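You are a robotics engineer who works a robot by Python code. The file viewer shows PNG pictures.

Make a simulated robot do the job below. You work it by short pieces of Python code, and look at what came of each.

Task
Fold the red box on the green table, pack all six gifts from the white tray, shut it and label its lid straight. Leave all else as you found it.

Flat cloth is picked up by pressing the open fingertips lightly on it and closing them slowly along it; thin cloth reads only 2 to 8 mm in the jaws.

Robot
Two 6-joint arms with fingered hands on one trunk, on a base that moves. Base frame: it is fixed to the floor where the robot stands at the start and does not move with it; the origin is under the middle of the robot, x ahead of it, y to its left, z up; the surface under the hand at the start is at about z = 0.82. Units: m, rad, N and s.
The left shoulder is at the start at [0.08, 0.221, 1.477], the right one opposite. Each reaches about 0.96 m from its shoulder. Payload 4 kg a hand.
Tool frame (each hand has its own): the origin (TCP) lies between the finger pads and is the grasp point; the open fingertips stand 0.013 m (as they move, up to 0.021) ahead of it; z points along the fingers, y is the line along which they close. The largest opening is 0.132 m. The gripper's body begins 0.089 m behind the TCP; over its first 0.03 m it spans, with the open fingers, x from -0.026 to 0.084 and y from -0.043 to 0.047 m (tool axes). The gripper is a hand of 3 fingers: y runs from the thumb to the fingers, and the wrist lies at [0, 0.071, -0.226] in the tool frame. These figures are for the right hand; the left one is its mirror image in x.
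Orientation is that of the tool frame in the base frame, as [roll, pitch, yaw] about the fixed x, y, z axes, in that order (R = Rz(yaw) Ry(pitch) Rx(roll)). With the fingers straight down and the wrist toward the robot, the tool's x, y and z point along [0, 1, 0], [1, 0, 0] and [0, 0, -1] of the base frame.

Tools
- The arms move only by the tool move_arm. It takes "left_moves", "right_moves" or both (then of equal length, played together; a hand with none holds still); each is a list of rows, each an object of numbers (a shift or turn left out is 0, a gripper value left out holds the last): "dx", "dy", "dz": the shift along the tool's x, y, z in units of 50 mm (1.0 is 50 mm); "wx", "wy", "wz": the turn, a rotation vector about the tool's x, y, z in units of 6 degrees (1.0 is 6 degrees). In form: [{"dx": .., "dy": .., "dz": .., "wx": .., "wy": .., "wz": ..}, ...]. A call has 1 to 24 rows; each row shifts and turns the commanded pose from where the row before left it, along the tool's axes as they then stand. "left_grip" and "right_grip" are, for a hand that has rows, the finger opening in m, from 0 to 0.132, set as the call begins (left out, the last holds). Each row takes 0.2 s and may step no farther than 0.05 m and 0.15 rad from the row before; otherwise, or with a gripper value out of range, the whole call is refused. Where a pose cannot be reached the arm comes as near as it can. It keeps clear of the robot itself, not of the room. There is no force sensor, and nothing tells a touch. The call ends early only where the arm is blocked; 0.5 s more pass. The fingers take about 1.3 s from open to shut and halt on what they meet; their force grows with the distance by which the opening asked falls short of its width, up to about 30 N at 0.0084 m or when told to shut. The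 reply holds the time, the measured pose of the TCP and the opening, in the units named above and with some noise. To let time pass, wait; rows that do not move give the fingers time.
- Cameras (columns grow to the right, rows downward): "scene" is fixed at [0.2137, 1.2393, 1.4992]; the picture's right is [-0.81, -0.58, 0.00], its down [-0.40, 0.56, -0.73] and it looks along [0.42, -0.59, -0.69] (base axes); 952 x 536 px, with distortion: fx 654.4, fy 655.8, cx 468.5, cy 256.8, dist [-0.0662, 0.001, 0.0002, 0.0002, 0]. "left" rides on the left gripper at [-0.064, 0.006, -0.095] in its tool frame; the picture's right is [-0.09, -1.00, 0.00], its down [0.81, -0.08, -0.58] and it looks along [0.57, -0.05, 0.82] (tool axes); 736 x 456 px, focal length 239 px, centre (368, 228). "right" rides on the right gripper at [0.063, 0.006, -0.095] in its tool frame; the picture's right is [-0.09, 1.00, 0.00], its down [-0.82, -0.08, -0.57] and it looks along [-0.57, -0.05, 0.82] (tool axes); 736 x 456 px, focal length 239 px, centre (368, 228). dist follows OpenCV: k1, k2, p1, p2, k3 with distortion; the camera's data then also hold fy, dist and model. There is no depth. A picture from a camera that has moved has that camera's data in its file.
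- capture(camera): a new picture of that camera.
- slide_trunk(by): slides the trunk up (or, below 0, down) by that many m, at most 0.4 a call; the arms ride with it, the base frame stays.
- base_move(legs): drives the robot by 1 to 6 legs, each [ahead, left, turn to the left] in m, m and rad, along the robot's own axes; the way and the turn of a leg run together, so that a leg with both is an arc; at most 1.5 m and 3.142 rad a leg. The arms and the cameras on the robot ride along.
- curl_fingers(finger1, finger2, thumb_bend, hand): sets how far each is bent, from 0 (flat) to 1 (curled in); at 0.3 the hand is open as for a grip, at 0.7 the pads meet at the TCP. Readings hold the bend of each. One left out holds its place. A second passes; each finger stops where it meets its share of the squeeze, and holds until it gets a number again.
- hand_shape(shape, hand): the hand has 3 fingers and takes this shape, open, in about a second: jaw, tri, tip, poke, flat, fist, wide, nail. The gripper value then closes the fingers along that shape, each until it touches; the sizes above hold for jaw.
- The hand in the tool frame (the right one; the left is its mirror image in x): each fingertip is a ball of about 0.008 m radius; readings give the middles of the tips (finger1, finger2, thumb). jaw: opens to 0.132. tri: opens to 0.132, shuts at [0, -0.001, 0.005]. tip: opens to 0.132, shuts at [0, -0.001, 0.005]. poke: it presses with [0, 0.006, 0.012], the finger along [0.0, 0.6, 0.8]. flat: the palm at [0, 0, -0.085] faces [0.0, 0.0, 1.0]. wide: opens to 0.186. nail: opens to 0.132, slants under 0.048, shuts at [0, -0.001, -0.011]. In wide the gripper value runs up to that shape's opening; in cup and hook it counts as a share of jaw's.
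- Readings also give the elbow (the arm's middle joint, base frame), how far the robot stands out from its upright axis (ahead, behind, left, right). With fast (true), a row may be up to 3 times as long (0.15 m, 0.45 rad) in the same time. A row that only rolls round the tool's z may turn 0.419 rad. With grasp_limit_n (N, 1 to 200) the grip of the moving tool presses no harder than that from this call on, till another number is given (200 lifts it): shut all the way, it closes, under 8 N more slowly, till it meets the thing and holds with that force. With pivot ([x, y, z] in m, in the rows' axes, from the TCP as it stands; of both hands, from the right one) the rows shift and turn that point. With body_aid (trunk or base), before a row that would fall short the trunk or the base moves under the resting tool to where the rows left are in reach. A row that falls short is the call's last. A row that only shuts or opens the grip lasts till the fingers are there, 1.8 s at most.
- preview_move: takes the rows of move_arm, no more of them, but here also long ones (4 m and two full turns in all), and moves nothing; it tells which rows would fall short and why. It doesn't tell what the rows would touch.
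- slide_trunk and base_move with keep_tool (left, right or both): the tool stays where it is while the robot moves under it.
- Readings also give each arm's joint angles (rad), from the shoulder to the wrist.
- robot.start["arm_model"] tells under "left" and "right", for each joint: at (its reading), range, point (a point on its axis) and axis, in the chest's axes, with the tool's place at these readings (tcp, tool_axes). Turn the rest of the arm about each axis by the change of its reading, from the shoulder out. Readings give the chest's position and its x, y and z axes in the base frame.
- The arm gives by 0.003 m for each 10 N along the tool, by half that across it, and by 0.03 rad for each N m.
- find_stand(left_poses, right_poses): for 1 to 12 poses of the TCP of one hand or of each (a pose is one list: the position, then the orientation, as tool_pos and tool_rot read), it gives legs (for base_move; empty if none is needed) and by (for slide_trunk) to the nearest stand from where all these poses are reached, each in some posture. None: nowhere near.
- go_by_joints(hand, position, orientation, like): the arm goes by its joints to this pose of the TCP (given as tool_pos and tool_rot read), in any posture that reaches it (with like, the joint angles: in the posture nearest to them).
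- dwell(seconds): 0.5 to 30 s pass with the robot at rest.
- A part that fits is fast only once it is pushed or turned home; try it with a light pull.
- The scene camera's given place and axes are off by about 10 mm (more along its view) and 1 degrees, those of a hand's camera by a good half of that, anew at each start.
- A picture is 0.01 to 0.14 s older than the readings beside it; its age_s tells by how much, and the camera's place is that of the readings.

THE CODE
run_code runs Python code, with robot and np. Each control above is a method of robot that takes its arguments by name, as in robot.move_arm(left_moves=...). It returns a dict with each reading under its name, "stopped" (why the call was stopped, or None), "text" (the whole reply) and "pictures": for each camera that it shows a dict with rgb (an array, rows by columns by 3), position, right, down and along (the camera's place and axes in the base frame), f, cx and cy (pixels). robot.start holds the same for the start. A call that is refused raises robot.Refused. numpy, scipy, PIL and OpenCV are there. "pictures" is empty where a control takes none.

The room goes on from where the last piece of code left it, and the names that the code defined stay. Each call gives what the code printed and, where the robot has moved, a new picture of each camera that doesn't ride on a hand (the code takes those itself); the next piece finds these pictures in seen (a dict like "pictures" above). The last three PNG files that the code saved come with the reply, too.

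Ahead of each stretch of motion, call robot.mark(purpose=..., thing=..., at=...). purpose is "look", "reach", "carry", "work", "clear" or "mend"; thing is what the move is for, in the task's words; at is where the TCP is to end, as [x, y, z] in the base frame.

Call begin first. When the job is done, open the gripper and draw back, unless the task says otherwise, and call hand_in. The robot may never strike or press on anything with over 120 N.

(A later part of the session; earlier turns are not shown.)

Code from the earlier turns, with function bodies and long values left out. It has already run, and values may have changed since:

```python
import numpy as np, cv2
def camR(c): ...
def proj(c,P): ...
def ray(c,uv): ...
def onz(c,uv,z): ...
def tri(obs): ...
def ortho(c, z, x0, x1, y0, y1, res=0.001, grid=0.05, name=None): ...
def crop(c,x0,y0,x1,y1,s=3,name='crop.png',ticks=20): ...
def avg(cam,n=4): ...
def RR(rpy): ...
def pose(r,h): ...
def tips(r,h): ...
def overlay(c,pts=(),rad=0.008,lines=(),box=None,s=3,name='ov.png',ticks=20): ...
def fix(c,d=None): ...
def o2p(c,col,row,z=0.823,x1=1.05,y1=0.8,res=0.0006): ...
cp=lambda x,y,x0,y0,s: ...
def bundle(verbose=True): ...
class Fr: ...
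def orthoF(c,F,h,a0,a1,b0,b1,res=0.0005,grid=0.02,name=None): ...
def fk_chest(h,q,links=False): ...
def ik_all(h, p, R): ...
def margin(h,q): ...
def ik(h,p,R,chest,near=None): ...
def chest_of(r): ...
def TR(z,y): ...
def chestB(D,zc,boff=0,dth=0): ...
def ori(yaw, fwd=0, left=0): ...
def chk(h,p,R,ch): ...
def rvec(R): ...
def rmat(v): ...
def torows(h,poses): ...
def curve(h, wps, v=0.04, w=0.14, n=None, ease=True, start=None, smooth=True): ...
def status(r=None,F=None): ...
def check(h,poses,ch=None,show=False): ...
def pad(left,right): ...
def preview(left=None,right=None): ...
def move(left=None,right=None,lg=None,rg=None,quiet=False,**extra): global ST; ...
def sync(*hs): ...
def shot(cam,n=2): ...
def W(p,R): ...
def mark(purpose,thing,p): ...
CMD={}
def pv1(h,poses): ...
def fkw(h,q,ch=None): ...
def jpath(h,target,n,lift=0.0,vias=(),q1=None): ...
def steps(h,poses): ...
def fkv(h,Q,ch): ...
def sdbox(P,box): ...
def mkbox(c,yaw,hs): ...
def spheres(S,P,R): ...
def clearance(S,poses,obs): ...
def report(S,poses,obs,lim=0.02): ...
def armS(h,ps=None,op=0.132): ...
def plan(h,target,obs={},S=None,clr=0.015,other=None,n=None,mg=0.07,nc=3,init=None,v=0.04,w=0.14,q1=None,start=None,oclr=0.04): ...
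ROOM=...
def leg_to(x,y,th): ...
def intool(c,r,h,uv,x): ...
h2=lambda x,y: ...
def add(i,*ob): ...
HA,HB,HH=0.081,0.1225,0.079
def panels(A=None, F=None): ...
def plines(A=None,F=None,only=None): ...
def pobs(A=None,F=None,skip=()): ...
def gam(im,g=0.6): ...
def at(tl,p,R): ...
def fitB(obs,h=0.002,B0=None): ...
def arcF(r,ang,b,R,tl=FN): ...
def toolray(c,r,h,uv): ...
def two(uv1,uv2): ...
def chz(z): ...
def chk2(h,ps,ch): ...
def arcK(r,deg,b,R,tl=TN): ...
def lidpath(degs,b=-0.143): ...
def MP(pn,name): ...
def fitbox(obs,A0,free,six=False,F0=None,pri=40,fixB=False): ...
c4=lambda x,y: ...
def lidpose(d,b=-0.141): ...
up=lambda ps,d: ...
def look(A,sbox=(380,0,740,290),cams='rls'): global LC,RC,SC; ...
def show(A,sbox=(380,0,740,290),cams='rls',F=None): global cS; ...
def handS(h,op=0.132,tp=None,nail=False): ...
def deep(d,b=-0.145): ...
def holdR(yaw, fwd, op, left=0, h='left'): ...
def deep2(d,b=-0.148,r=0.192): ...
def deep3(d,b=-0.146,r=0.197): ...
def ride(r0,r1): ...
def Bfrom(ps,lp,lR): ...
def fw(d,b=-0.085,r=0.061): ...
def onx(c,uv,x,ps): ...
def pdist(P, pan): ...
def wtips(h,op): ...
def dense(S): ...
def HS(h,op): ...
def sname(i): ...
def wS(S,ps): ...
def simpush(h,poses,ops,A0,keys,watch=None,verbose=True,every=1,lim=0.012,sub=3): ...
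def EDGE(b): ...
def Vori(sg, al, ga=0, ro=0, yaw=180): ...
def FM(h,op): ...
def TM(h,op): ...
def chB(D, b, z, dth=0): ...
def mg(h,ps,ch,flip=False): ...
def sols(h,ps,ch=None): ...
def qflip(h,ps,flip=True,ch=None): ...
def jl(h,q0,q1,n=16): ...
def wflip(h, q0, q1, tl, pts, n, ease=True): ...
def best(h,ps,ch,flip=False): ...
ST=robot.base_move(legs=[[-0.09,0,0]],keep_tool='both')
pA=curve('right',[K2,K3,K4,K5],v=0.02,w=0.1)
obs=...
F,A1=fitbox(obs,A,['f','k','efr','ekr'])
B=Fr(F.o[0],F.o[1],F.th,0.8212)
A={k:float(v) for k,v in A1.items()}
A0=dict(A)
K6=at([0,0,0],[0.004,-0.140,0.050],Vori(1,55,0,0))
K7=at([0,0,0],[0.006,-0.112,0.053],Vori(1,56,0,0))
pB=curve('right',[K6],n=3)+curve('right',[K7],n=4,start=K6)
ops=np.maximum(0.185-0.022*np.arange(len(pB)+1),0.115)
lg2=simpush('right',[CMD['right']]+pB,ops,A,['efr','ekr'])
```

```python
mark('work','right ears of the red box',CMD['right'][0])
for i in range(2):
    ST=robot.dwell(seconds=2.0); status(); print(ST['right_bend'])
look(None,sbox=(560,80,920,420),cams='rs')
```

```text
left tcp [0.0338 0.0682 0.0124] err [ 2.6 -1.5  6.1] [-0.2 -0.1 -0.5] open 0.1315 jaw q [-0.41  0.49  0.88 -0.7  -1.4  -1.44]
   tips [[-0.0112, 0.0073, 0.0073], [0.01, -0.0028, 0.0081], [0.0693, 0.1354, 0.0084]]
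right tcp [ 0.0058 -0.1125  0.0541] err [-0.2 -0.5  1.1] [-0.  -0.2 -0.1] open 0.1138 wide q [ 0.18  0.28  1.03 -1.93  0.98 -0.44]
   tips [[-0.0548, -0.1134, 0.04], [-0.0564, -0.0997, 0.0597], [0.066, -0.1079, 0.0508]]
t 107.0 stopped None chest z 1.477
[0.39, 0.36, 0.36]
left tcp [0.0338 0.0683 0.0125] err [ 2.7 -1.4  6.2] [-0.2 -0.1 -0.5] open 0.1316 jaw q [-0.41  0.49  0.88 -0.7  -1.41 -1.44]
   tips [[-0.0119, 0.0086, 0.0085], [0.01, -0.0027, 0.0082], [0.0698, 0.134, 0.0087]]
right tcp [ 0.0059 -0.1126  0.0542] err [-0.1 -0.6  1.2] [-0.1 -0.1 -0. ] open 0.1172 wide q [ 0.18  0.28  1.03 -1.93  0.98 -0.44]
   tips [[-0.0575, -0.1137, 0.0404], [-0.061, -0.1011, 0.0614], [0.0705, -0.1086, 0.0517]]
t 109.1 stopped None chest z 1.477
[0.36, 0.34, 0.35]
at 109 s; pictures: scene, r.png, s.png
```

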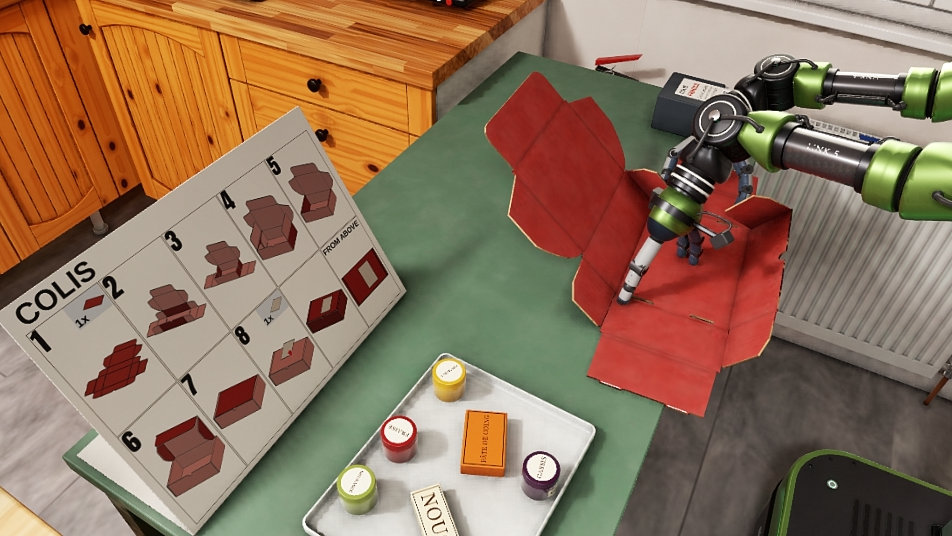

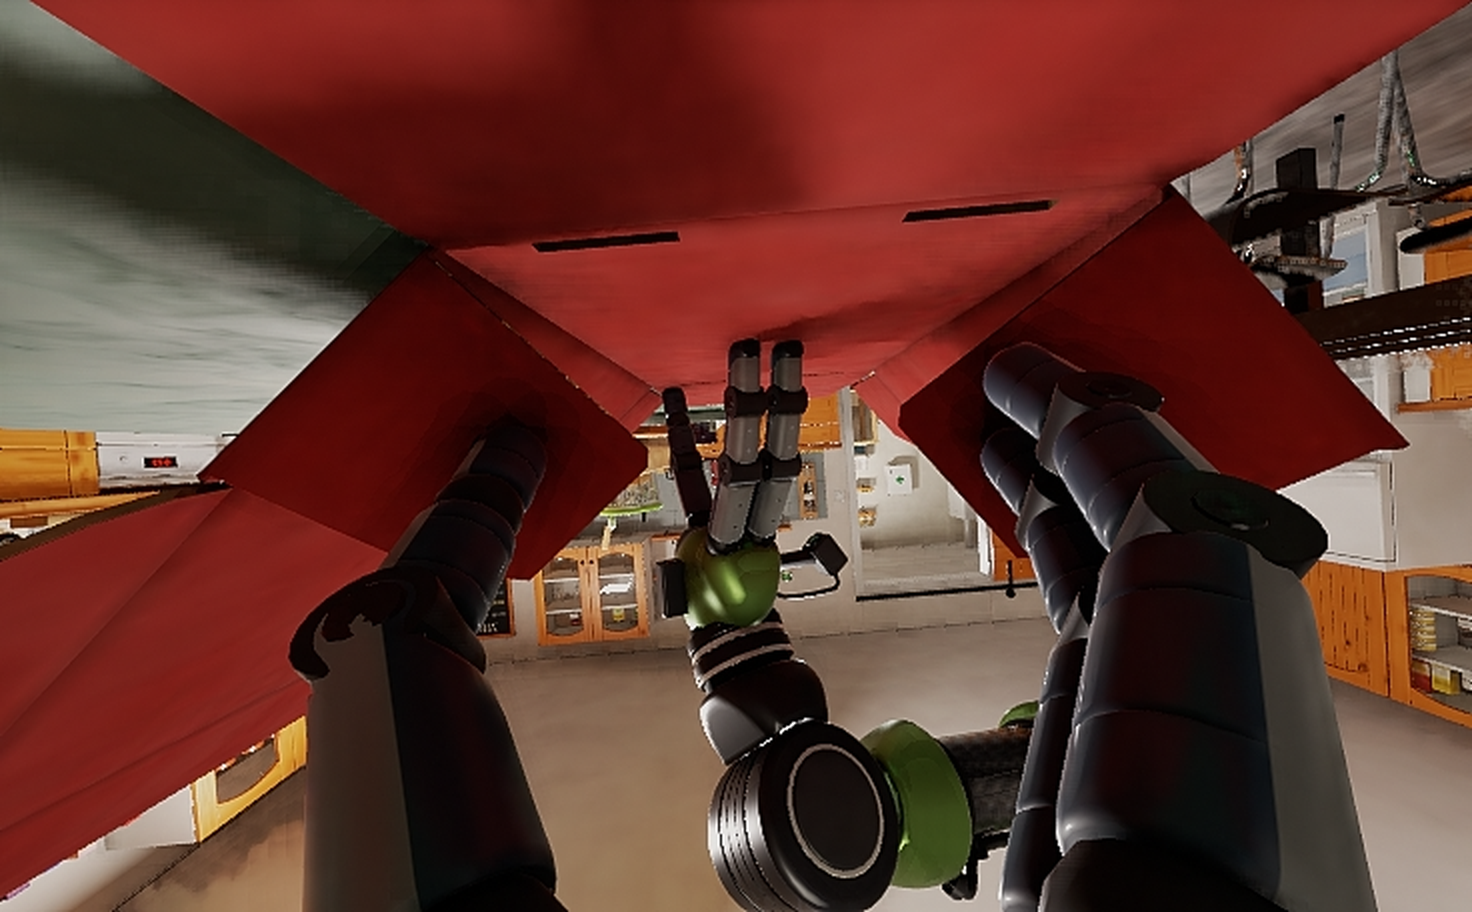

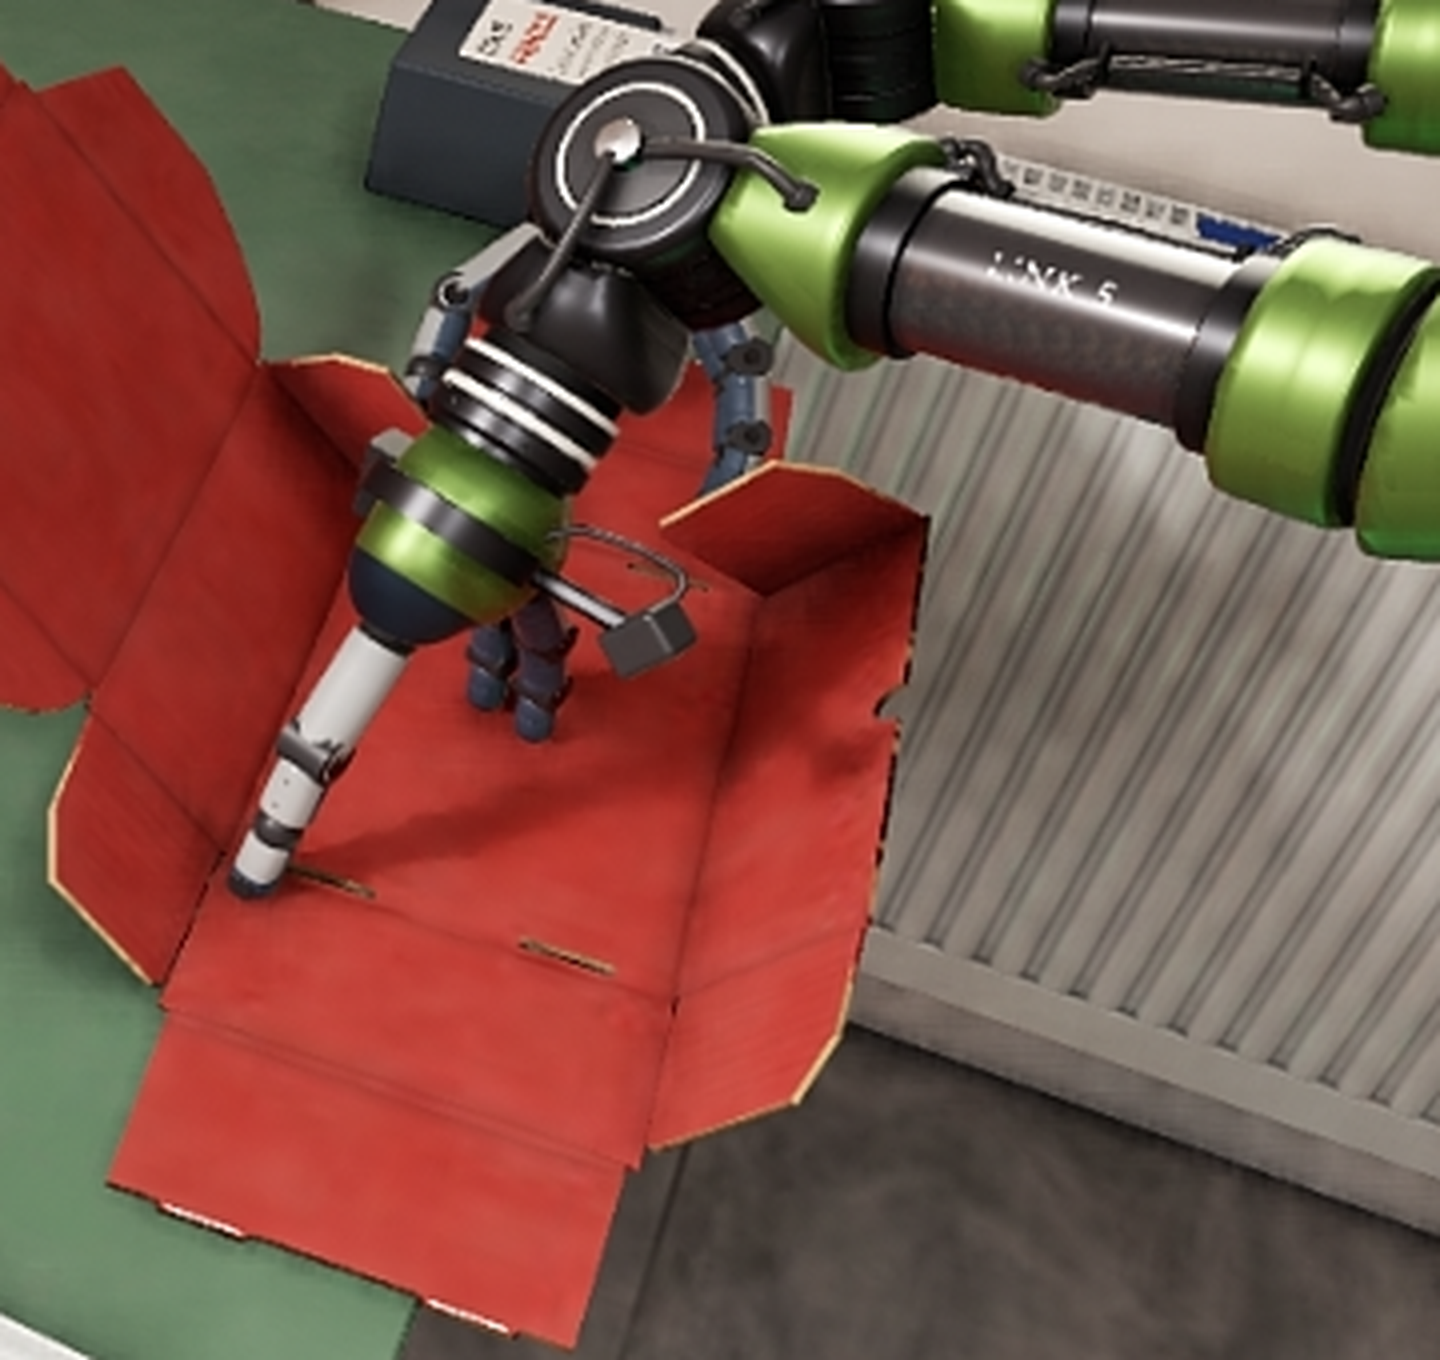

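```python
obs=[(RC,h2(977,210),'rn'),(RC,h2(606,241),'rf'),(SC,cS(566,956),'ln'),(SC,cS(108,1183),('il',0.0775,-0.0755)),(SC,cS(576,1348),('il',0.0775,0.0755)),
(SC,cS(124,68),('dr',0.07,0.125)),(SC,cS(926,516),('front',0.078,0.1215)),(SC,cS(662,525),('efr',0.077,-0.0035)),(SC,cS(770,463),('efr',0.077,-0.059)),(SC,cS(826,469),('efr',0.052,-0.072)),(RC,h2(900,408),('efr',0.077,-0.0035)),
(SC,cS(388,372),('ekr',0.077,0.059)),(SC,cS(336,357),('ekr',0.052,0.072)),(RC,h2(646,450),('ekr',0.077,0.0035)),(RC,h2(528,578),('ekr',0.077,0.059)),(SC,cS(795,1100),('efl',0.077,0.059)),(SC,cS(55,880),('ekl',0.077,-0.059))]
F,A1=fitbox(obs,A,['f','k','efr','ekr'])
show(A1,sbox=(560,80,920,420),cams='r',F=F)
```

```text
Fr(0.3559,0.4186,10.58 deg) h,roll,pitch -0.0 [ 0. -0.] {'k': 38.9, 'lid': 3.5, 'f': 52.2, 'efr': 116.9, 'ekr': 122.5}
  res [0.8 0.8 0.8 0.7 0.4 0.3 0.8 2.7 0.4 3.4 7.5 0.4 0.7 5.2 1.4 1.1 1.3]
at 109 s; pictures: r.png
```

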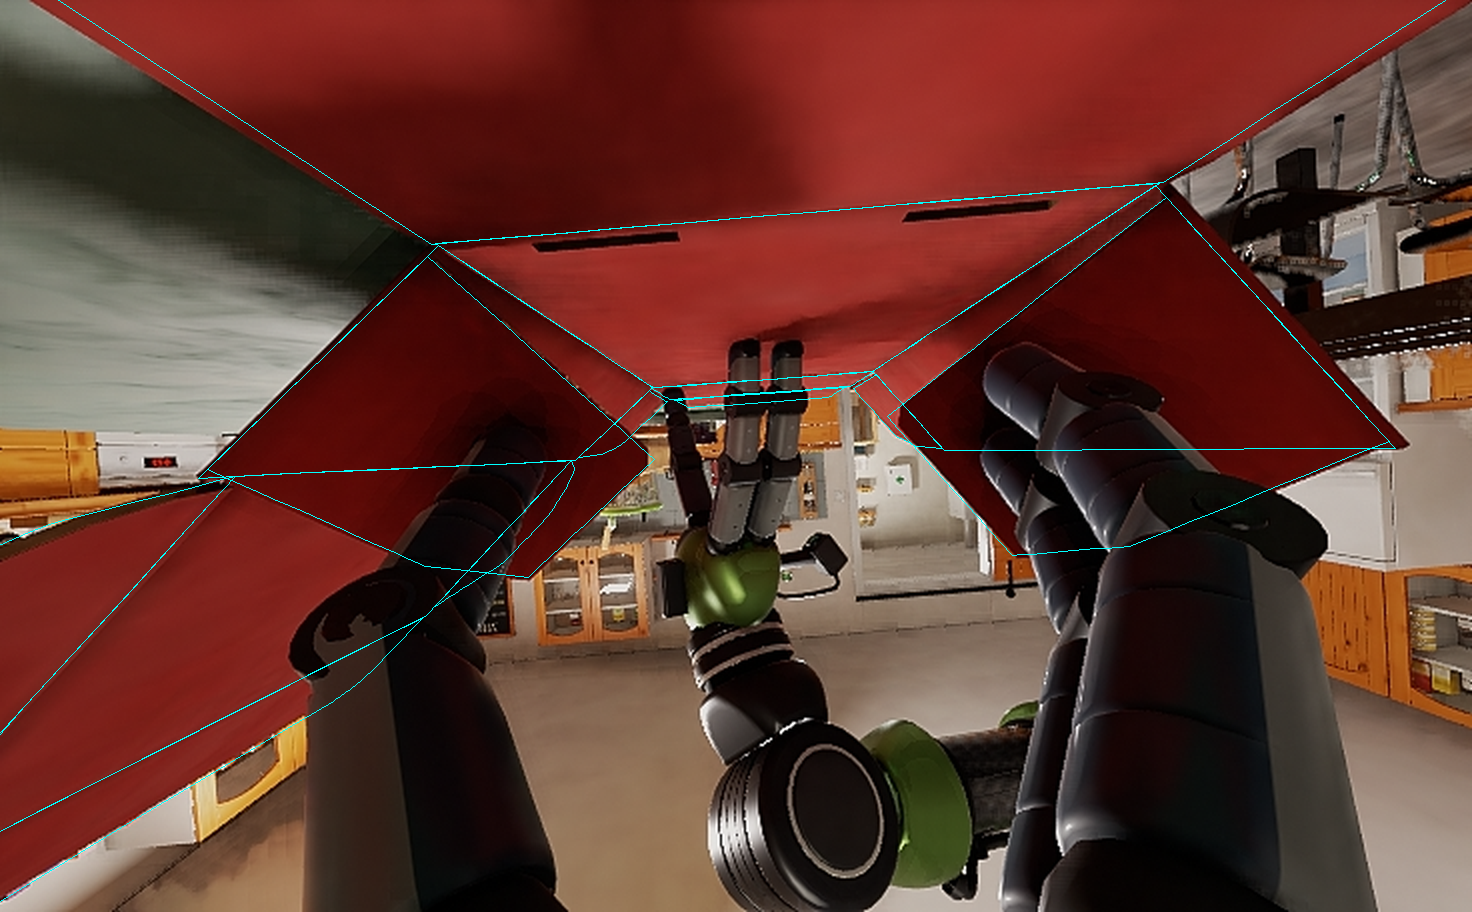

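```python
B=Fr(F.o[0],F.o[1],F.th,0.8212); A={k:float(v) for k,v in A1.items()}
K8=at([0,0,0],[0.005,-0.088,0.046],Vori(1,56,0,-2))
pB=curve('right',[K8],n=5)
lg2=simpush('right',[CMD['right']]+pB,0.117,A,['efr','ekr'])
mark('work','right ears of the red box',pB[-1][0])
move(right=pB)
A.update(efr=lg2[-1]['efr'],ekr=lg2[-1]['ekr'])
look(A,sbox=(560,80,920,420),cams='rs')
```

```text
0 {'efr': 117, 'ekr': 124} {'ekr': ('th@0', [40, 30, -9])} ['efr:f2@0 -0']
1 {'efr': 120, 'ekr': 127} {'efr': ('f2@0', [59, -30, -9]), 'ekr': ('th@0', [41, 28, -9])} []
2 {'efr': 127, 'ekr': 134} {'efr': ('f2@0', [60, -30, -9]), 'ekr': ('th@0', [43, 25, -9])} []
3 {'efr': 133, 'ekr': 140} {'efr': ('f2@0', [61, -30, -9]), 'ekr': ('th@0', [46, 22, -9])} []
4 {'efr': 140, 'ekr': 145} {'efr': ('f1@0', [45, -15, -9]), 'ekr': ('th@0', [49, 19, -9])} []
5 {'efr': 144, 'ekr': 147} {'efr': ('f1@0', [47, -15, -9]), 'ekr': ('th@0', [51, 18, -9])} []
left tcp [0.0351 0.0682 0.0137] err [ 2.8 -0.5  7.4] [ 0.1 -0.2 -0.4] open 0.1316 jaw q [-0.41  0.5   0.88 -0.71 -1.41 -1.44]
   tips [[-0.0088, 0.0072, 0.0094], [0.0133, -0.0035, 0.009], [0.0689, 0.1351, 0.0085]]
right tcp [ 0.0053 -0.0861  0.0466] err [0.3 1.9 0.6] [ 0.1 -0.2 -0. ] open 0.1162 wide q [ 0.13  0.25  1.06 -1.96  0.92 -0.37]
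   tips [[-0.0569, -0.0883, 0.0358], [-0.059, -0.074, 0.0542], [0.0675, -0.0819, 0.0417]]
t 110.8 stopped None chest z 1.477
at 111 s; pictures: scene, r.png, s.png
```

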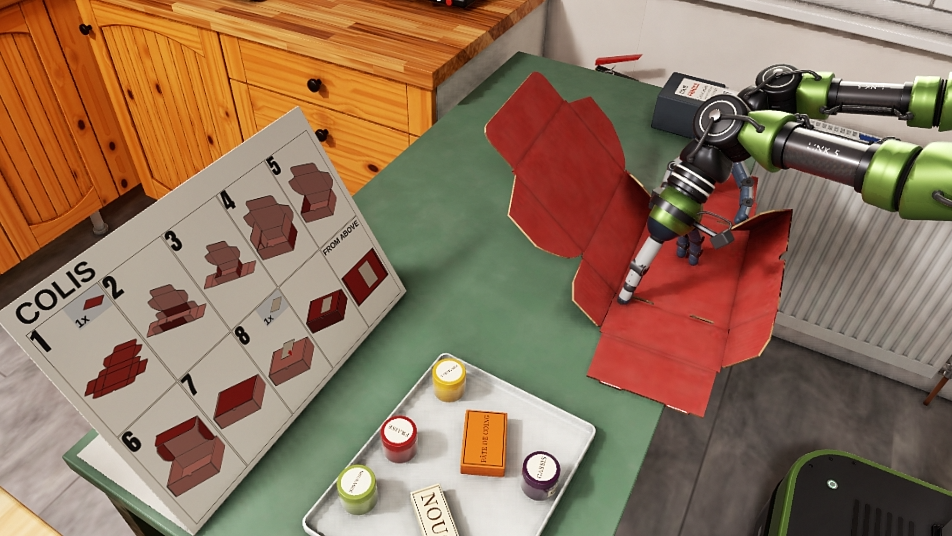

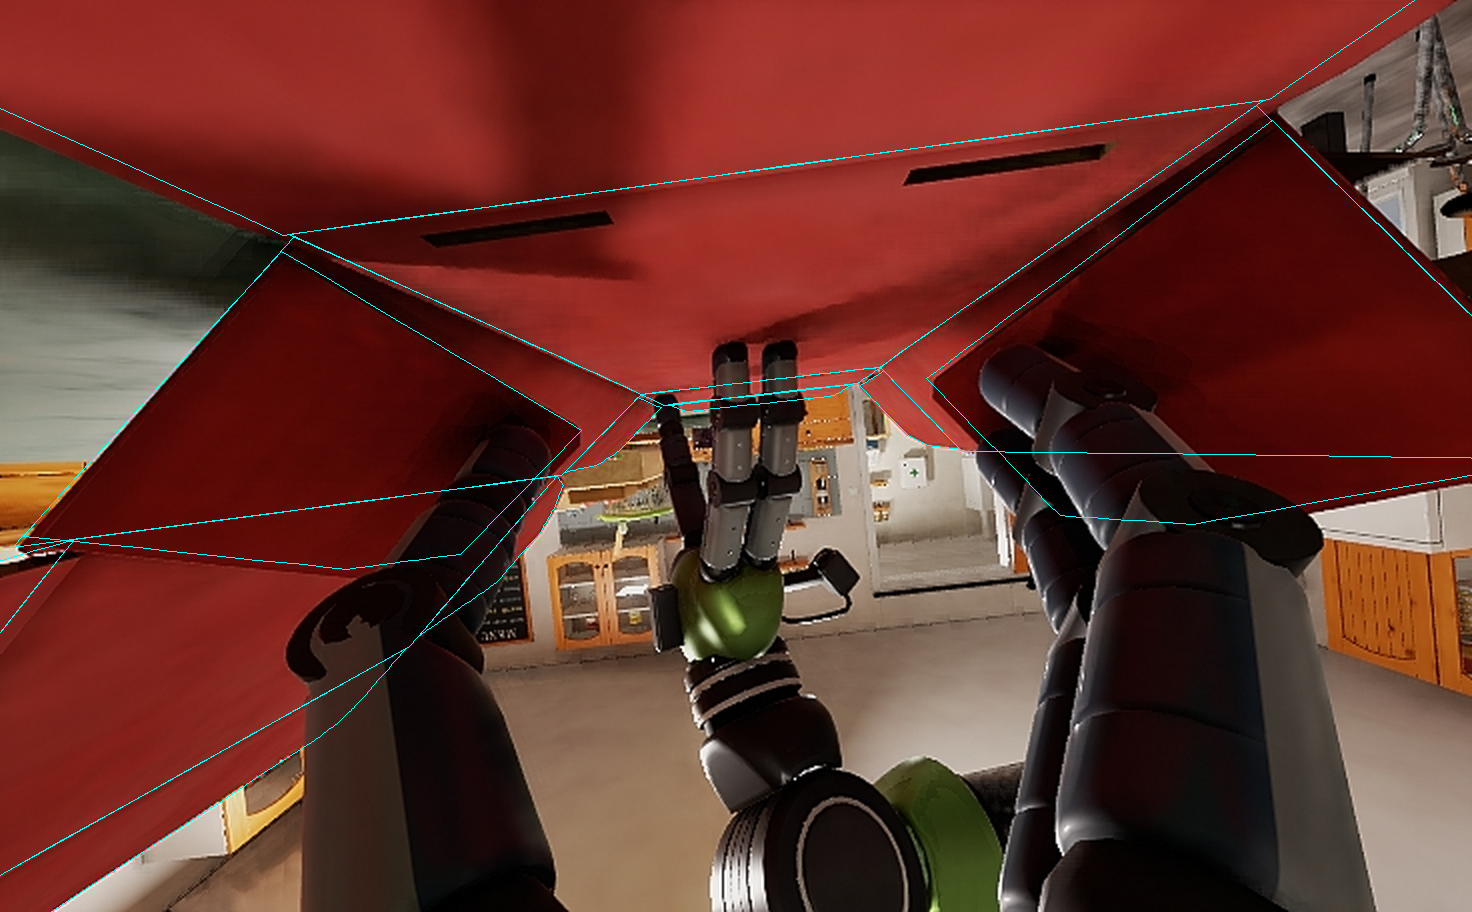

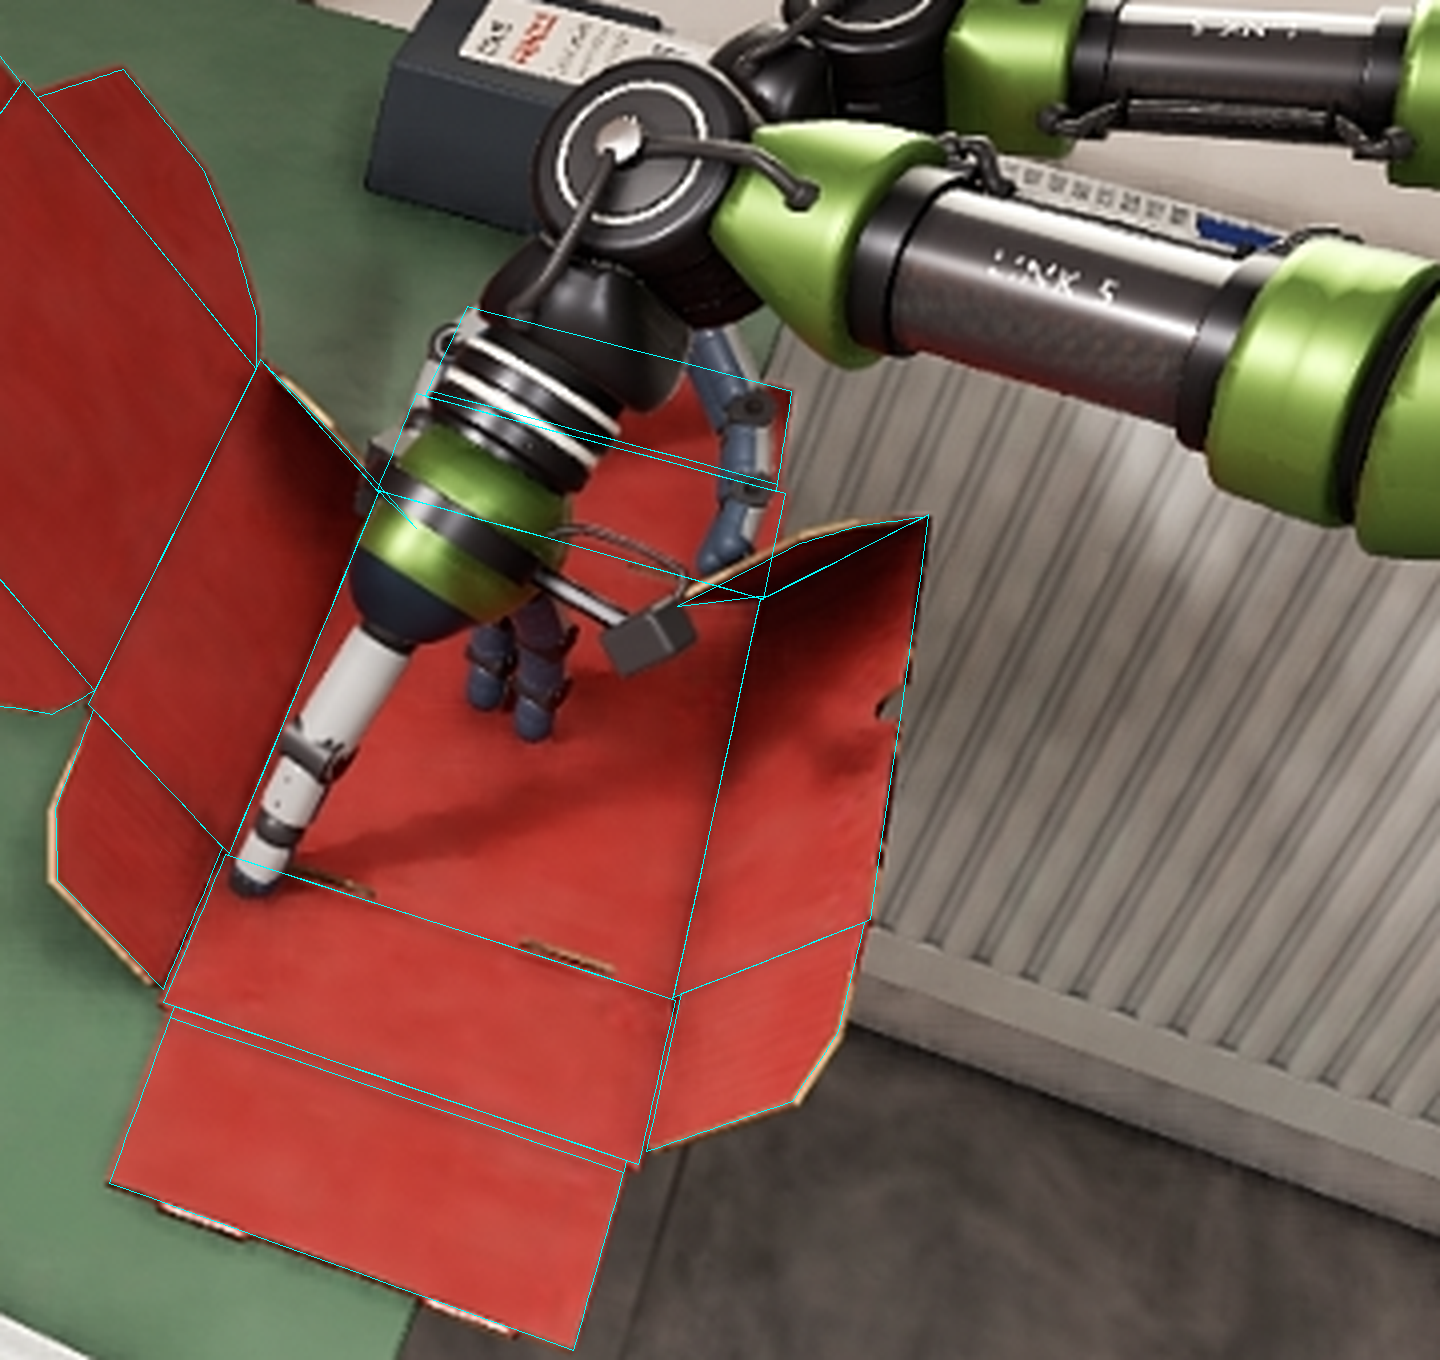

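```python
K9=at([0,0,0],[0.006,-0.120,0.052],Vori(1,55,0,-1))
K10=at([0,0,0],[0.012,-0.146,0.040],Vori(1,54,0,0))
pB=curve('right',[K9],n=4)
pC=curve('right',[K10],n=5,start=K9)
mark('clear','right ears of the red box',pC[-1][0])
move(right=pB,quiet=True)
move(right=pC,rg=0.186)
A.update(efr=75,ekr=75)
look(A,sbox=(560,80,920,420),cams='rs')
```

```text
left tcp [0.035  0.0678 0.0136] err [ 2.7 -0.9  7.3] [-0.1 -0.2 -0.3] open 0.1318 jaw q [-0.41  0.49  0.88 -0.7  -1.41 -1.44]
   tips [[-0.0088, 0.0067, 0.0095], [0.0131, -0.003, 0.0081], [0.0687, 0.1353, 0.0089]]
right tcp [ 0.0117 -0.1464  0.0406] err [-0.3 -0.4  0.6] [0.1 0.1 0. ] open 0.1846 wide q [ 0.24  0.3   0.98 -1.94  0.99 -0.49]
   tips [[-0.0907, -0.1642, 0.0391], [-0.09, -0.1499, 0.0576], [0.1136, -0.1572, 0.0485]]
t 114.4 stopped None chest z 1.477
at 114 s; pictures: scene, r.png, s.png
```

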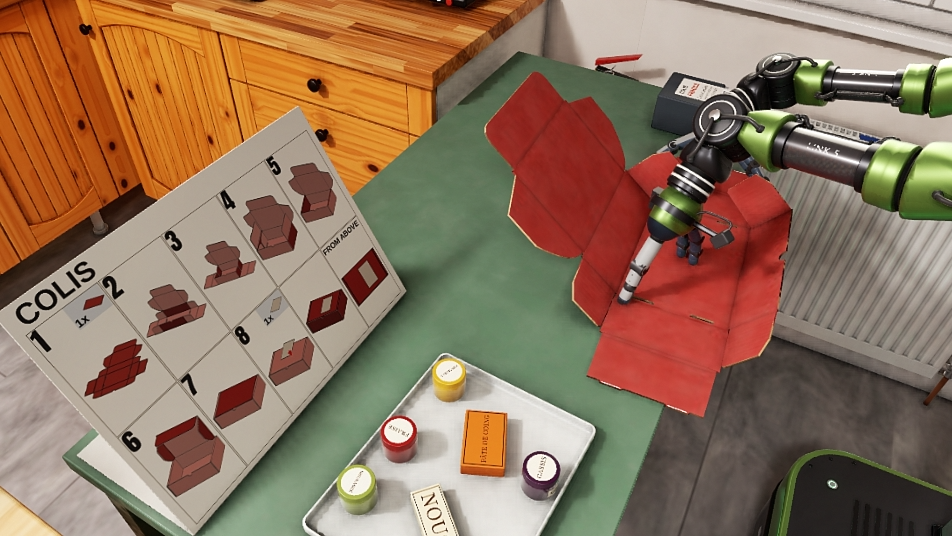

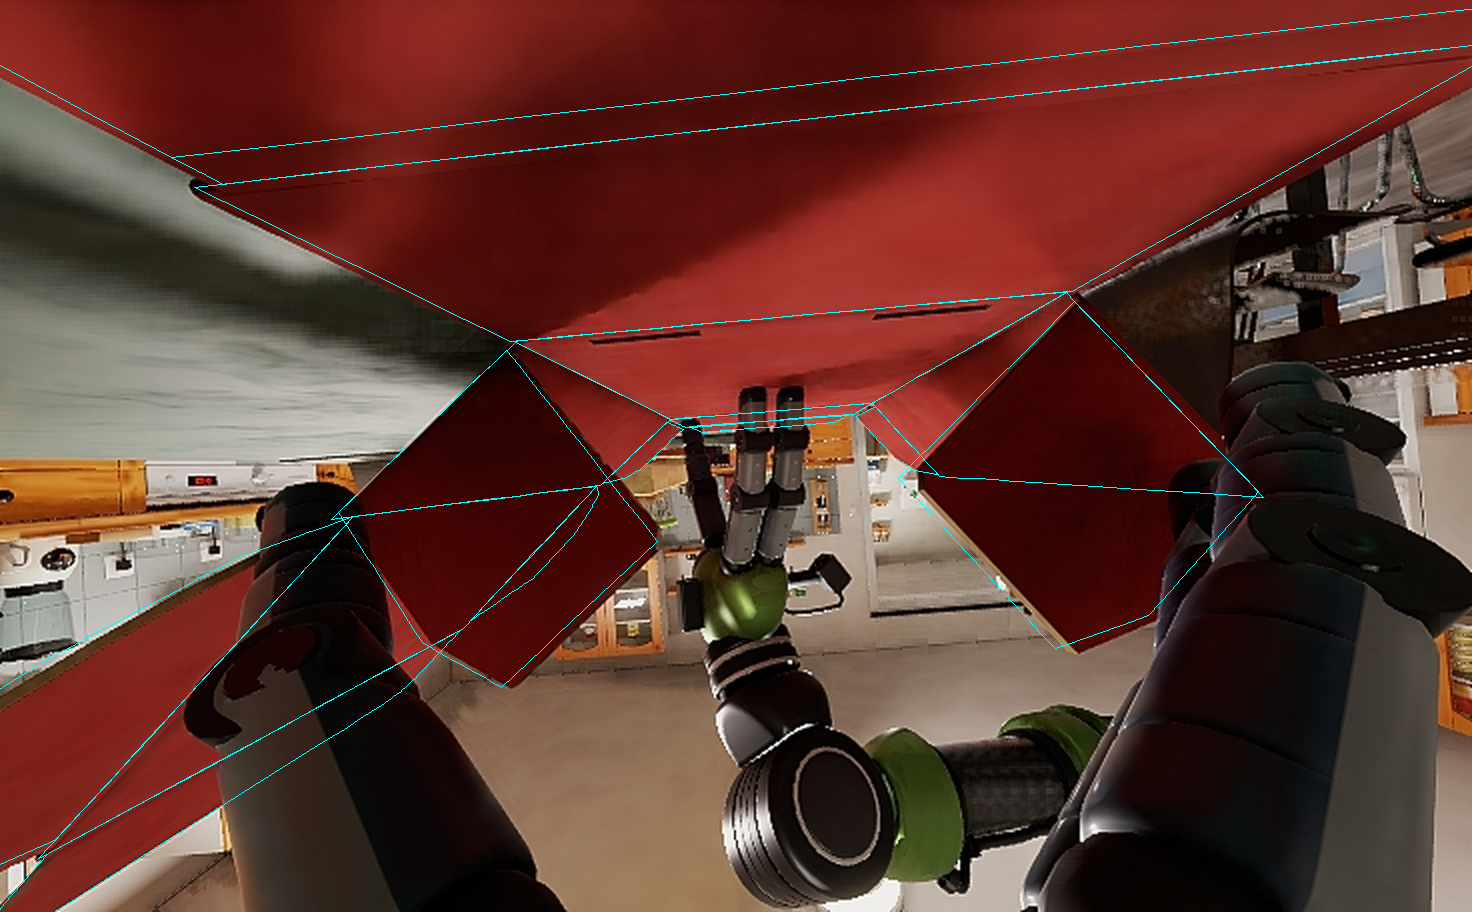

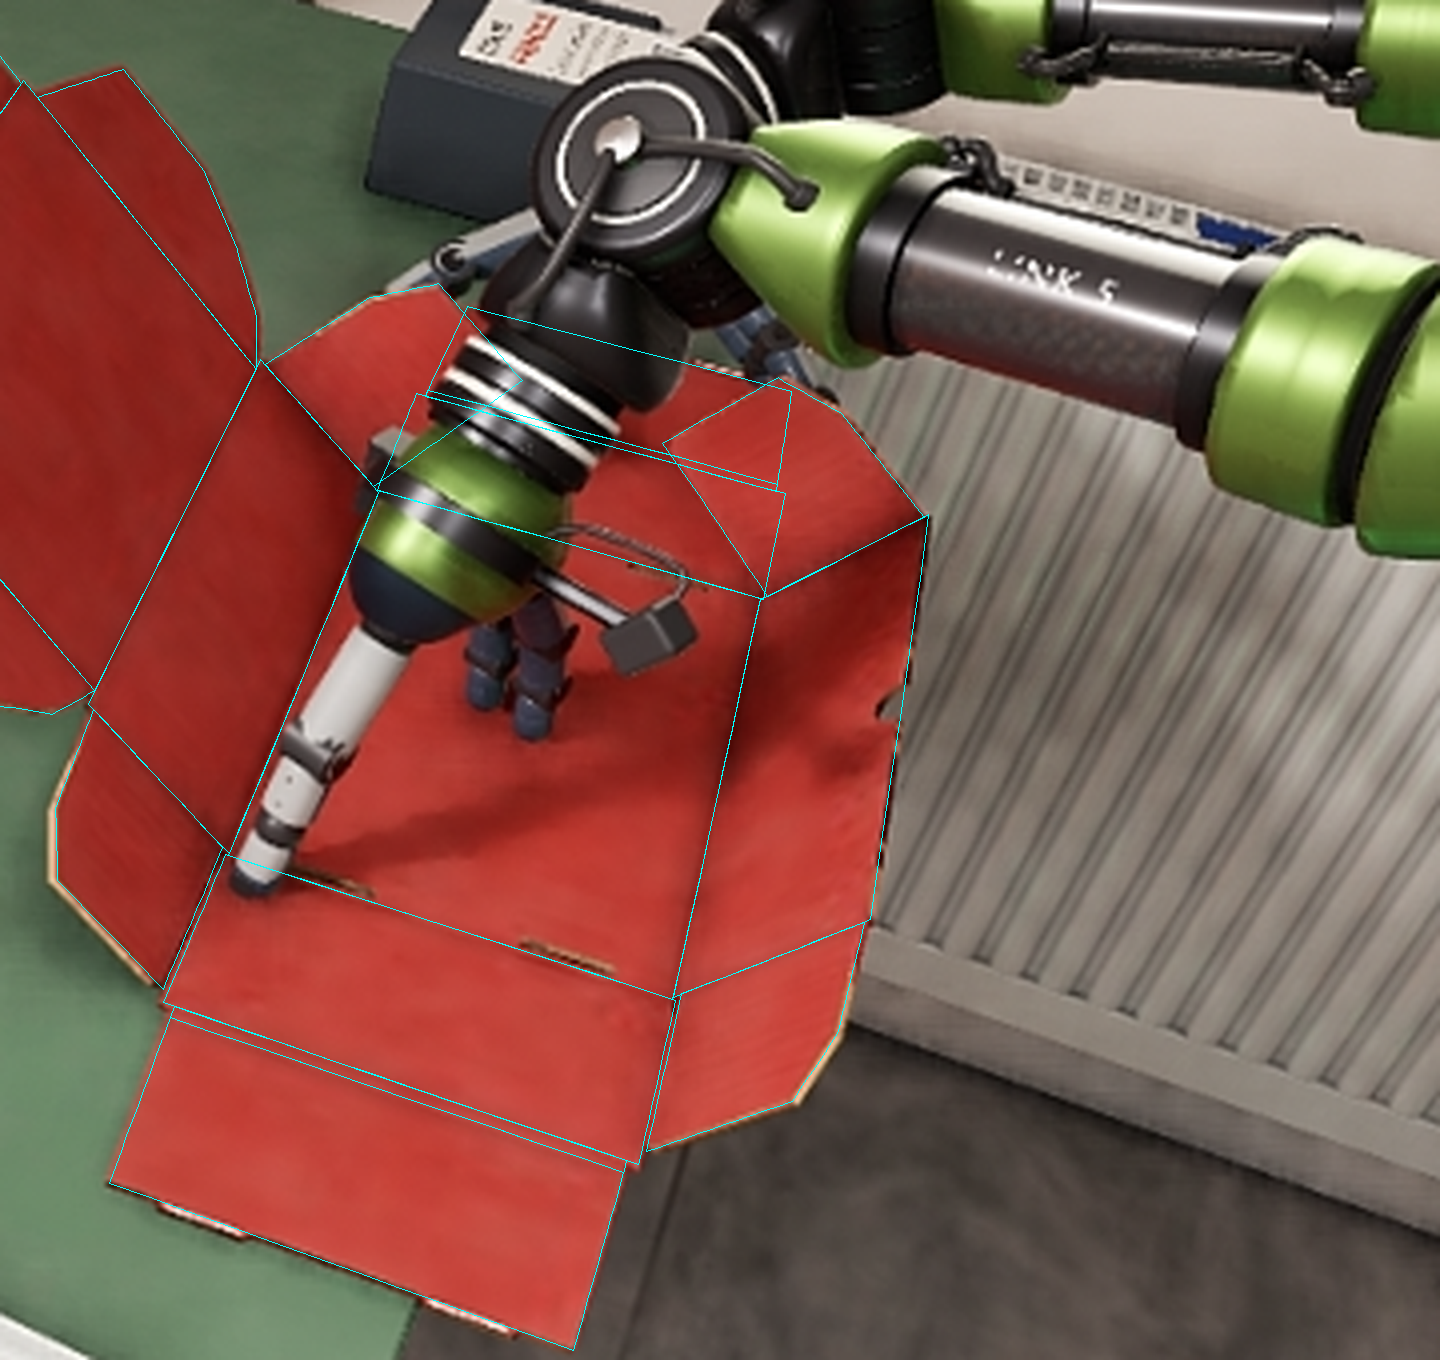

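```python
A.update(efr=73,ekr=75)
op=0.1855; T_=TM('right',op); F_=FM('right',op)
def thk(kap,r,b,off):
    k=np.radians(kap); return [HA+r*np.cos(k)+off*np.sin(k),b,0.0015+r*np.sin(k)-off*np.cos(k)]
V0=at(T_,[0.140,-0.140,0.020],Vori(1,52,11,-6))
V1=at(T_,thk(39,0.050,-0.110,0.024),Vori(1,52,16,-6))
V2=at(T_,thk(55,0.050,-0.110,0.020),Vori(1,52,16,0))
V3=at(T_,thk(73,0.051,-0.110,0.018),Vori(1,52,16,7))
V4=at(T_,thk(88,0.052,-0.110,0.016),Vori(1,52,14,12))
V5=at(T_,thk(89,0.052,-0.108,0.017),Vori(1,52,0,13))
V6=at(T_,thk(88,0.050,-0.106,0.018),Vori(1,55,0,3))
pV=curve('right',[V0,V1,V2,V3,V4,V5,V6],v=0.016,w=0.07)
print(len(pV),steps('right',pV))
lg=simpush('right',[CMD['right']]+pV,op,A,['k','f','efr','ekr'])
for K in [V0,V1,V2,V3,V4,V5,V6]: print(np.round(B.l(K[0]+K[1]@F_),3),best('right',K,chest_of(ST),True))
print({k:v.min() for k,v in clearance(HS('right',op),pV,{k:ROOM[k] for k in ['disp','label']}).items()})
```

```text
17 (np.float64(0.015346580282977258), np.float64(0.06770515244374063))
0 {'k': 39, 'f': 52, 'efr': 73, 'ekr': 75} {} ['efr:f2@0 7']
1 {'k': 39, 'f': 52, 'efr': 73, 'ekr': 75} {} ['efr:f2@0 9']
2 {'k': 39, 'f': 52, 'efr': 73, 'ekr': 75} {} []
3 {'k': 39, 'f': 52, 'efr': 73, 'ekr': 75} {} []
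4 {'k': 39, 'f': 52, 'efr': 73, 'ekr': 75} {} ['table:th@0 12']
5 {'k': 39, 'f': 52, 'efr': 73, 'ekr': 75} {} ['back:th@18 7', 'ekr:th@26 7', 'ir:cam 9', 'table:th@0 8']
6 {'k': 42, 'f': 52, 'efr': 73, 'ekr': 75} {'k': ('th@26', [56, -126, -8])} ['efr:f2@0 12', 'ekr:th@30 0', 'ir:cam 9', 'table:cam 11']
7 {'k': 54, 'f': 52, 'efr': 73, 'ekr': 75} {'k': ('th@26', [58, -127, -8])} ['ekr:th@30 0', 'sr:f1@0 11']
8 {'k': 64, 'f': 52, 'efr': 73, 'ekr': 75} {'k': ('th@22', [58, -125, -9])} ['ekr:th@30 1', 'sr:f1@0 6']
9 {'k': 75, 'f': 52, 'efr': 73, 'ekr': 75} {'k': ('th@22', [59, -125, -9])} ['ekr:th@26 1', 'sr:f1@0 -0']
10 {'k': 87, 'f': 52, 'efr': 73, 'ekr': 75} {'k': ('th@22', [60, -125, -9])} ['ekr:th@26 1', 'dr:th@56 11', 'sr:f1@3 -3']
11 {'k': 89, 'f': 52, 'efr': 73, 'ekr': 75} {'k': ('th@22', [60, -126, -8])} ['front:f2@0 11', 'efr:f2@0 8', 'ekr:th@26 1', 'dr:th@56 11', 'sr:f1@11 -1']
12 {'k': 91, 'f': 69, 'efr': 103, 'ekr': 75} {'k': ('th@26', [61, -125, -9]), 'f': ('f2@3', [23, 127, -7])} ['efr:f2@11 0', 'ekr:th@33 0', 'dr:th@56 9', 'sr:f1@15 -0', 'ir:cam 12']
13 {'k': 94, 'f': 94, 'efr': 103, 'ekr': 80} {'k': ('th@33', [64, -127, -8]), 'f': ('f2@30', [30, 125, -9]), 'ekr': ('th@41', [-4, 66, -9])} ['base:f1@7 4', 'efr:f2@41 1', 'dr:th@60 7', 'sr:f1@15 0', 'ir:cam 11']
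14 {'k': 95, 'f': 105, 'efr': 103, 'ekr': 80} {'k': ('th@33', [63, -127, -8]), 'f': ('f1@18', [5, 125, -9])} ['base:f1@15 3', 'efr:f1@22 3', 'ekr:th@37 0', 'dr:th@60 8', 'sr:f1@15 2', 'ir:cam 11']
15 {'k': 95, 'f': 105, 'efr': 103, 'ekr': 80} {} ['base:f1@7 10', 'front:f1@22 3', 'back:th@37 1', 'efr:f1@30 5', 'ekr:th@41 1', 'dr:th@64 8', 'sr:f1@11 10']
16 {'k': 95, 'f': 105, 'efr': 103, 'ekr': 80} {} ['front:f2@52 5', 'back:th@37 2', 'efr:f2@56 7', 'ekr:th@41 2', 'dr:th@67 6']
17 {'k': 95, 'f': 105, 'efr': 103, 'ekr': 80} {} ['front:f2@52 6', 'back:th@37 3', 'efr:f2@60 8', 'ekr:th@41 3', 'dr:th@67 5']
[-0.057 -0.177  0.04 ] far
[-0.058 -0.164  0.035] far
[-0.068 -0.165  0.03 ] far
[-0.079 -0.164  0.02 ] [ 0.2   0.52  0.55 -1.8   1.11 -0.93] m=0.51
[-0.093 -0.157  0.01 ] [ 0.21  0.39  0.74 -1.74  1.1  -0.95] m=0.70
[-0.097 -0.107  0.007] [ 0.14  0.19  1.03 -1.69  0.82 -0.81] m=0.99
[-0.1   -0.105  0.04 ] [ 0.14  0.23  1.05 -1.88  0.89 -0.51] m=0.99
{'disp': np.float64(0.0529507746742571), 'label': np.float64(0.05601760380228191)}
at 114 s; pictures: none, as the robot has not moved
```

```python
F2=wtips('right',op)[1]
N1=at(F2,[-0.128,-0.140,0.034],Vori(1,52,-6,2))
N2=at(F2,[-0.130,-0.115,0.034],Vori(1,52,-10,2))
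N3=at(F2,[-0.103,-0.116,0.042],Vori(1,52,-10,0))
N4=at(F2,[-0.092,-0.142,0.046],Vori(1,50,-3,-3))
V0=at(T_,[0.128,-0.140,0.016],Vori(1,47,6,-7))
V1=at(T_,thk(39,0.044,-0.113,0.019),Vori(1,47,10,-7))
V2=at(T_,thk(55,0.046,-0.113,0.017),Vori(1,49,13,-2))
V3=at(T_,thk(73,0.047,-0.113,0.015),Vori(1,51,14,4))
V4=at(T_,thk(90,0.048,-0.114,0.014),Vori(1,53,12,7))
V5=at(T_,thk(90,0.048,-0.114,0.015),Vori(1,54,2,9))
V6=at(T_,thk(88,0.047,-0.111,0.017),Vori(1,56,1,3))
pN=curve('right',[N1,N2,N3,N4],v=0.02,w=0.09)
lg=simpush('right',[CMD['right']]+pN,op,A,['k','f','efr','ekr'])
A2=dict(A); A2['f']=62
pV=curve('right',[V0,V1,V2,V3,V4,V5,V6],v=0.016,w=0.07,start=pN[-1])
print(len(pV),steps('right',pN+pV))
lg=simpush('right',pN[-1:]+pV,op,A2,['k','f','efr','ekr'])
for K in [N1,N2,V0,V1,V2,V3,V4,V5,V6]: print(np.round(B.l(K[0]+K[1]@F2),3),best('right',K,chest_of(ST),True))
```

```text
0 {'k': 39, 'f': 52, 'efr': 73, 'ekr': 75} {} ['efr:f2@0 7']
1 {'k': 39, 'f': 52, 'efr': 73, 'ekr': 75} {} ['efr:f2@0 10']
2 {'k': 39, 'f': 52, 'efr': 73, 'ekr': 75} {} []
3 {'k': 39, 'f': 52, 'efr': 73, 'ekr': 75} {} ['ir:cam 11']
4 {'k': 39, 'f': 52, 'efr': 73, 'ekr': 75} {} ['front:f2@15 3', 'efr:f2@18 2', 'ir:cam 11']
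5 {'k': 39, 'f': 68, 'efr': 78, 'ekr': 75} {'f': ('f2@18', [54, 126, -9])} ['efr:f2@26 0']
6 {'k': 39, 'f': 83, 'efr': 78, 'ekr': 75} {'f': ('f2@11', [48, 125, -9])} ['efr:f2@18 1']
7 {'k': 39, 'f': 83, 'efr': 78, 'ekr': 75} {} ['front:f2@0 4', 'efr:f2@0 3']
8 {'k': 39, 'f': 83, 'efr': 78, 'ekr': 75} {} ['efr:f2@0 10']
14 (np.float64(0.01756969347242256), np.float64(0.07916007587915905))
0 {'k': 39, 'f': 62, 'efr': 73, 'ekr': 75} {} ['efr:f2@0 5']
1 {'k': 39, 'f': 62, 'efr': 73, 'ekr': 75} {} ['efr:f2@0 7']
2 {'k': 39, 'f': 62, 'efr': 73, 'ekr': 75} {} ['efr:f2@0 9']
3 {'k': 39, 'f': 62, 'efr': 73, 'ekr': 75} {} ['efr:f2@0 9', 'table:th@0 10']
4 {'k': 39, 'f': 62, 'efr': 73, 'ekr': 75} {} ['back:th@11 7', 'efr:f2@0 2', 'ekr:th@15 6', 'table:th@0 8']
5 {'k': 45, 'f': 62, 'efr': 76, 'ekr': 80} {'k': ('th@26', [49, -128, -7]), 'efr': ('f2@0', [33, -35, -9])} ['ekr:th@30 -0', 'table:th@0 9']
6 {'k': 54, 'f': 62, 'efr': 76, 'ekr': 80} {'k': ('th@22', [52, -127, -8])} ['efr:f2@0 8', 'ekr:th@26 0']
7 {'k': 63, 'f': 62, 'efr': 76, 'ekr': 80} {'k': ('th@18', [52, -125, -9])} ['ekr:th@26 1']
8 {'k': 74, 'f': 62, 'efr': 76, 'ekr': 80} {'k': ('th@18', [54, -125, -9])} ['ekr:th@26 1', 'sr:f1@0 9']
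9 {'k': 90, 'f': 62, 'efr': 76, 'ekr': 80} {'k': ('th@15', [53, -123, -9])} ['ekr:th@22 1']
10 {'k': 91, 'f': 62, 'efr': 76, 'ekr': 80} {'k': ('th@15', [54, -125, -9])} ['front:f2@0 10', 'efr:f2@0 8', 'ekr:th@18 1']
11 {'k': 92, 'f': 68, 'efr': 91, 'ekr': 80} {'k': ('th@18', [55, -126, -8]), 'f': ('f2@7', [37, 128, -6]), 'efr': ('f2@11', [-6, -38, -7])} ['ekr:th@22 1', 'sr:f1@11 12']
12 {'k': 92, 'f': 84, 'efr': 91, 'ekr': 80} {'k': ('th@18', [54, -125, -9]), 'f': ('f2@26', [41, 127, -8])} ['efr:f2@33 1', 'ekr:th@26 1', 'sr:f1@11 12', 'ir:cam 11']
13 {'k': 92, 'f': 90, 'efr': 91, 'ekr': 80} {'f': ('f2@33', [53, 127, -8])} ['back:th@22 2', 'efr:f2@37 1', 'ekr:th@30 2']
14 {'k': 92, 'f': 92, 'efr': 91, 'ekr': 80} {'f': ('f2@33', [59, 126, -9])} ['back:th@26 2', 'efr:f2@41 0', 'ekr:th@30 3', 'dr:th@60 12']
[-0.128 -0.14   0.034] [ 0.25  0.13  1.16 -1.95  0.88 -0.48] m=0.91
[-0.13  -0.115  0.034] [ 0.2   0.07  1.23 -1.97  0.78 -0.41] m=0.90
[-0.071 -0.152  0.049] [ 0.17  0.48  0.71 -2.11  0.98 -0.49] m=0.67
[-0.07  -0.139  0.047] [ 0.13  0.53  0.63 -2.09  0.98 -0.55] m=0.59
[-0.077 -0.15   0.045] [ 0.16  0.51  0.64 -1.99  1.04 -0.67] m=0.61
[-0.089 -0.154  0.037] [ 0.19  0.45  0.71 -1.89  1.08 -0.78] m=0.67
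[-0.103 -0.148  0.034] [ 0.21  0.36  0.82 -1.83  1.09 -0.79] m=0.79
[-0.105 -0.113  0.027] [ 0.17  0.23  0.99 -1.75  0.91 -0.73] m=0.95
[-0.102 -0.107  0.047] [ 0.16  0.25  1.   -1.84  0.92 -0.56] m=0.96
at 114 s; pictures: none, as the robot has not moved
```

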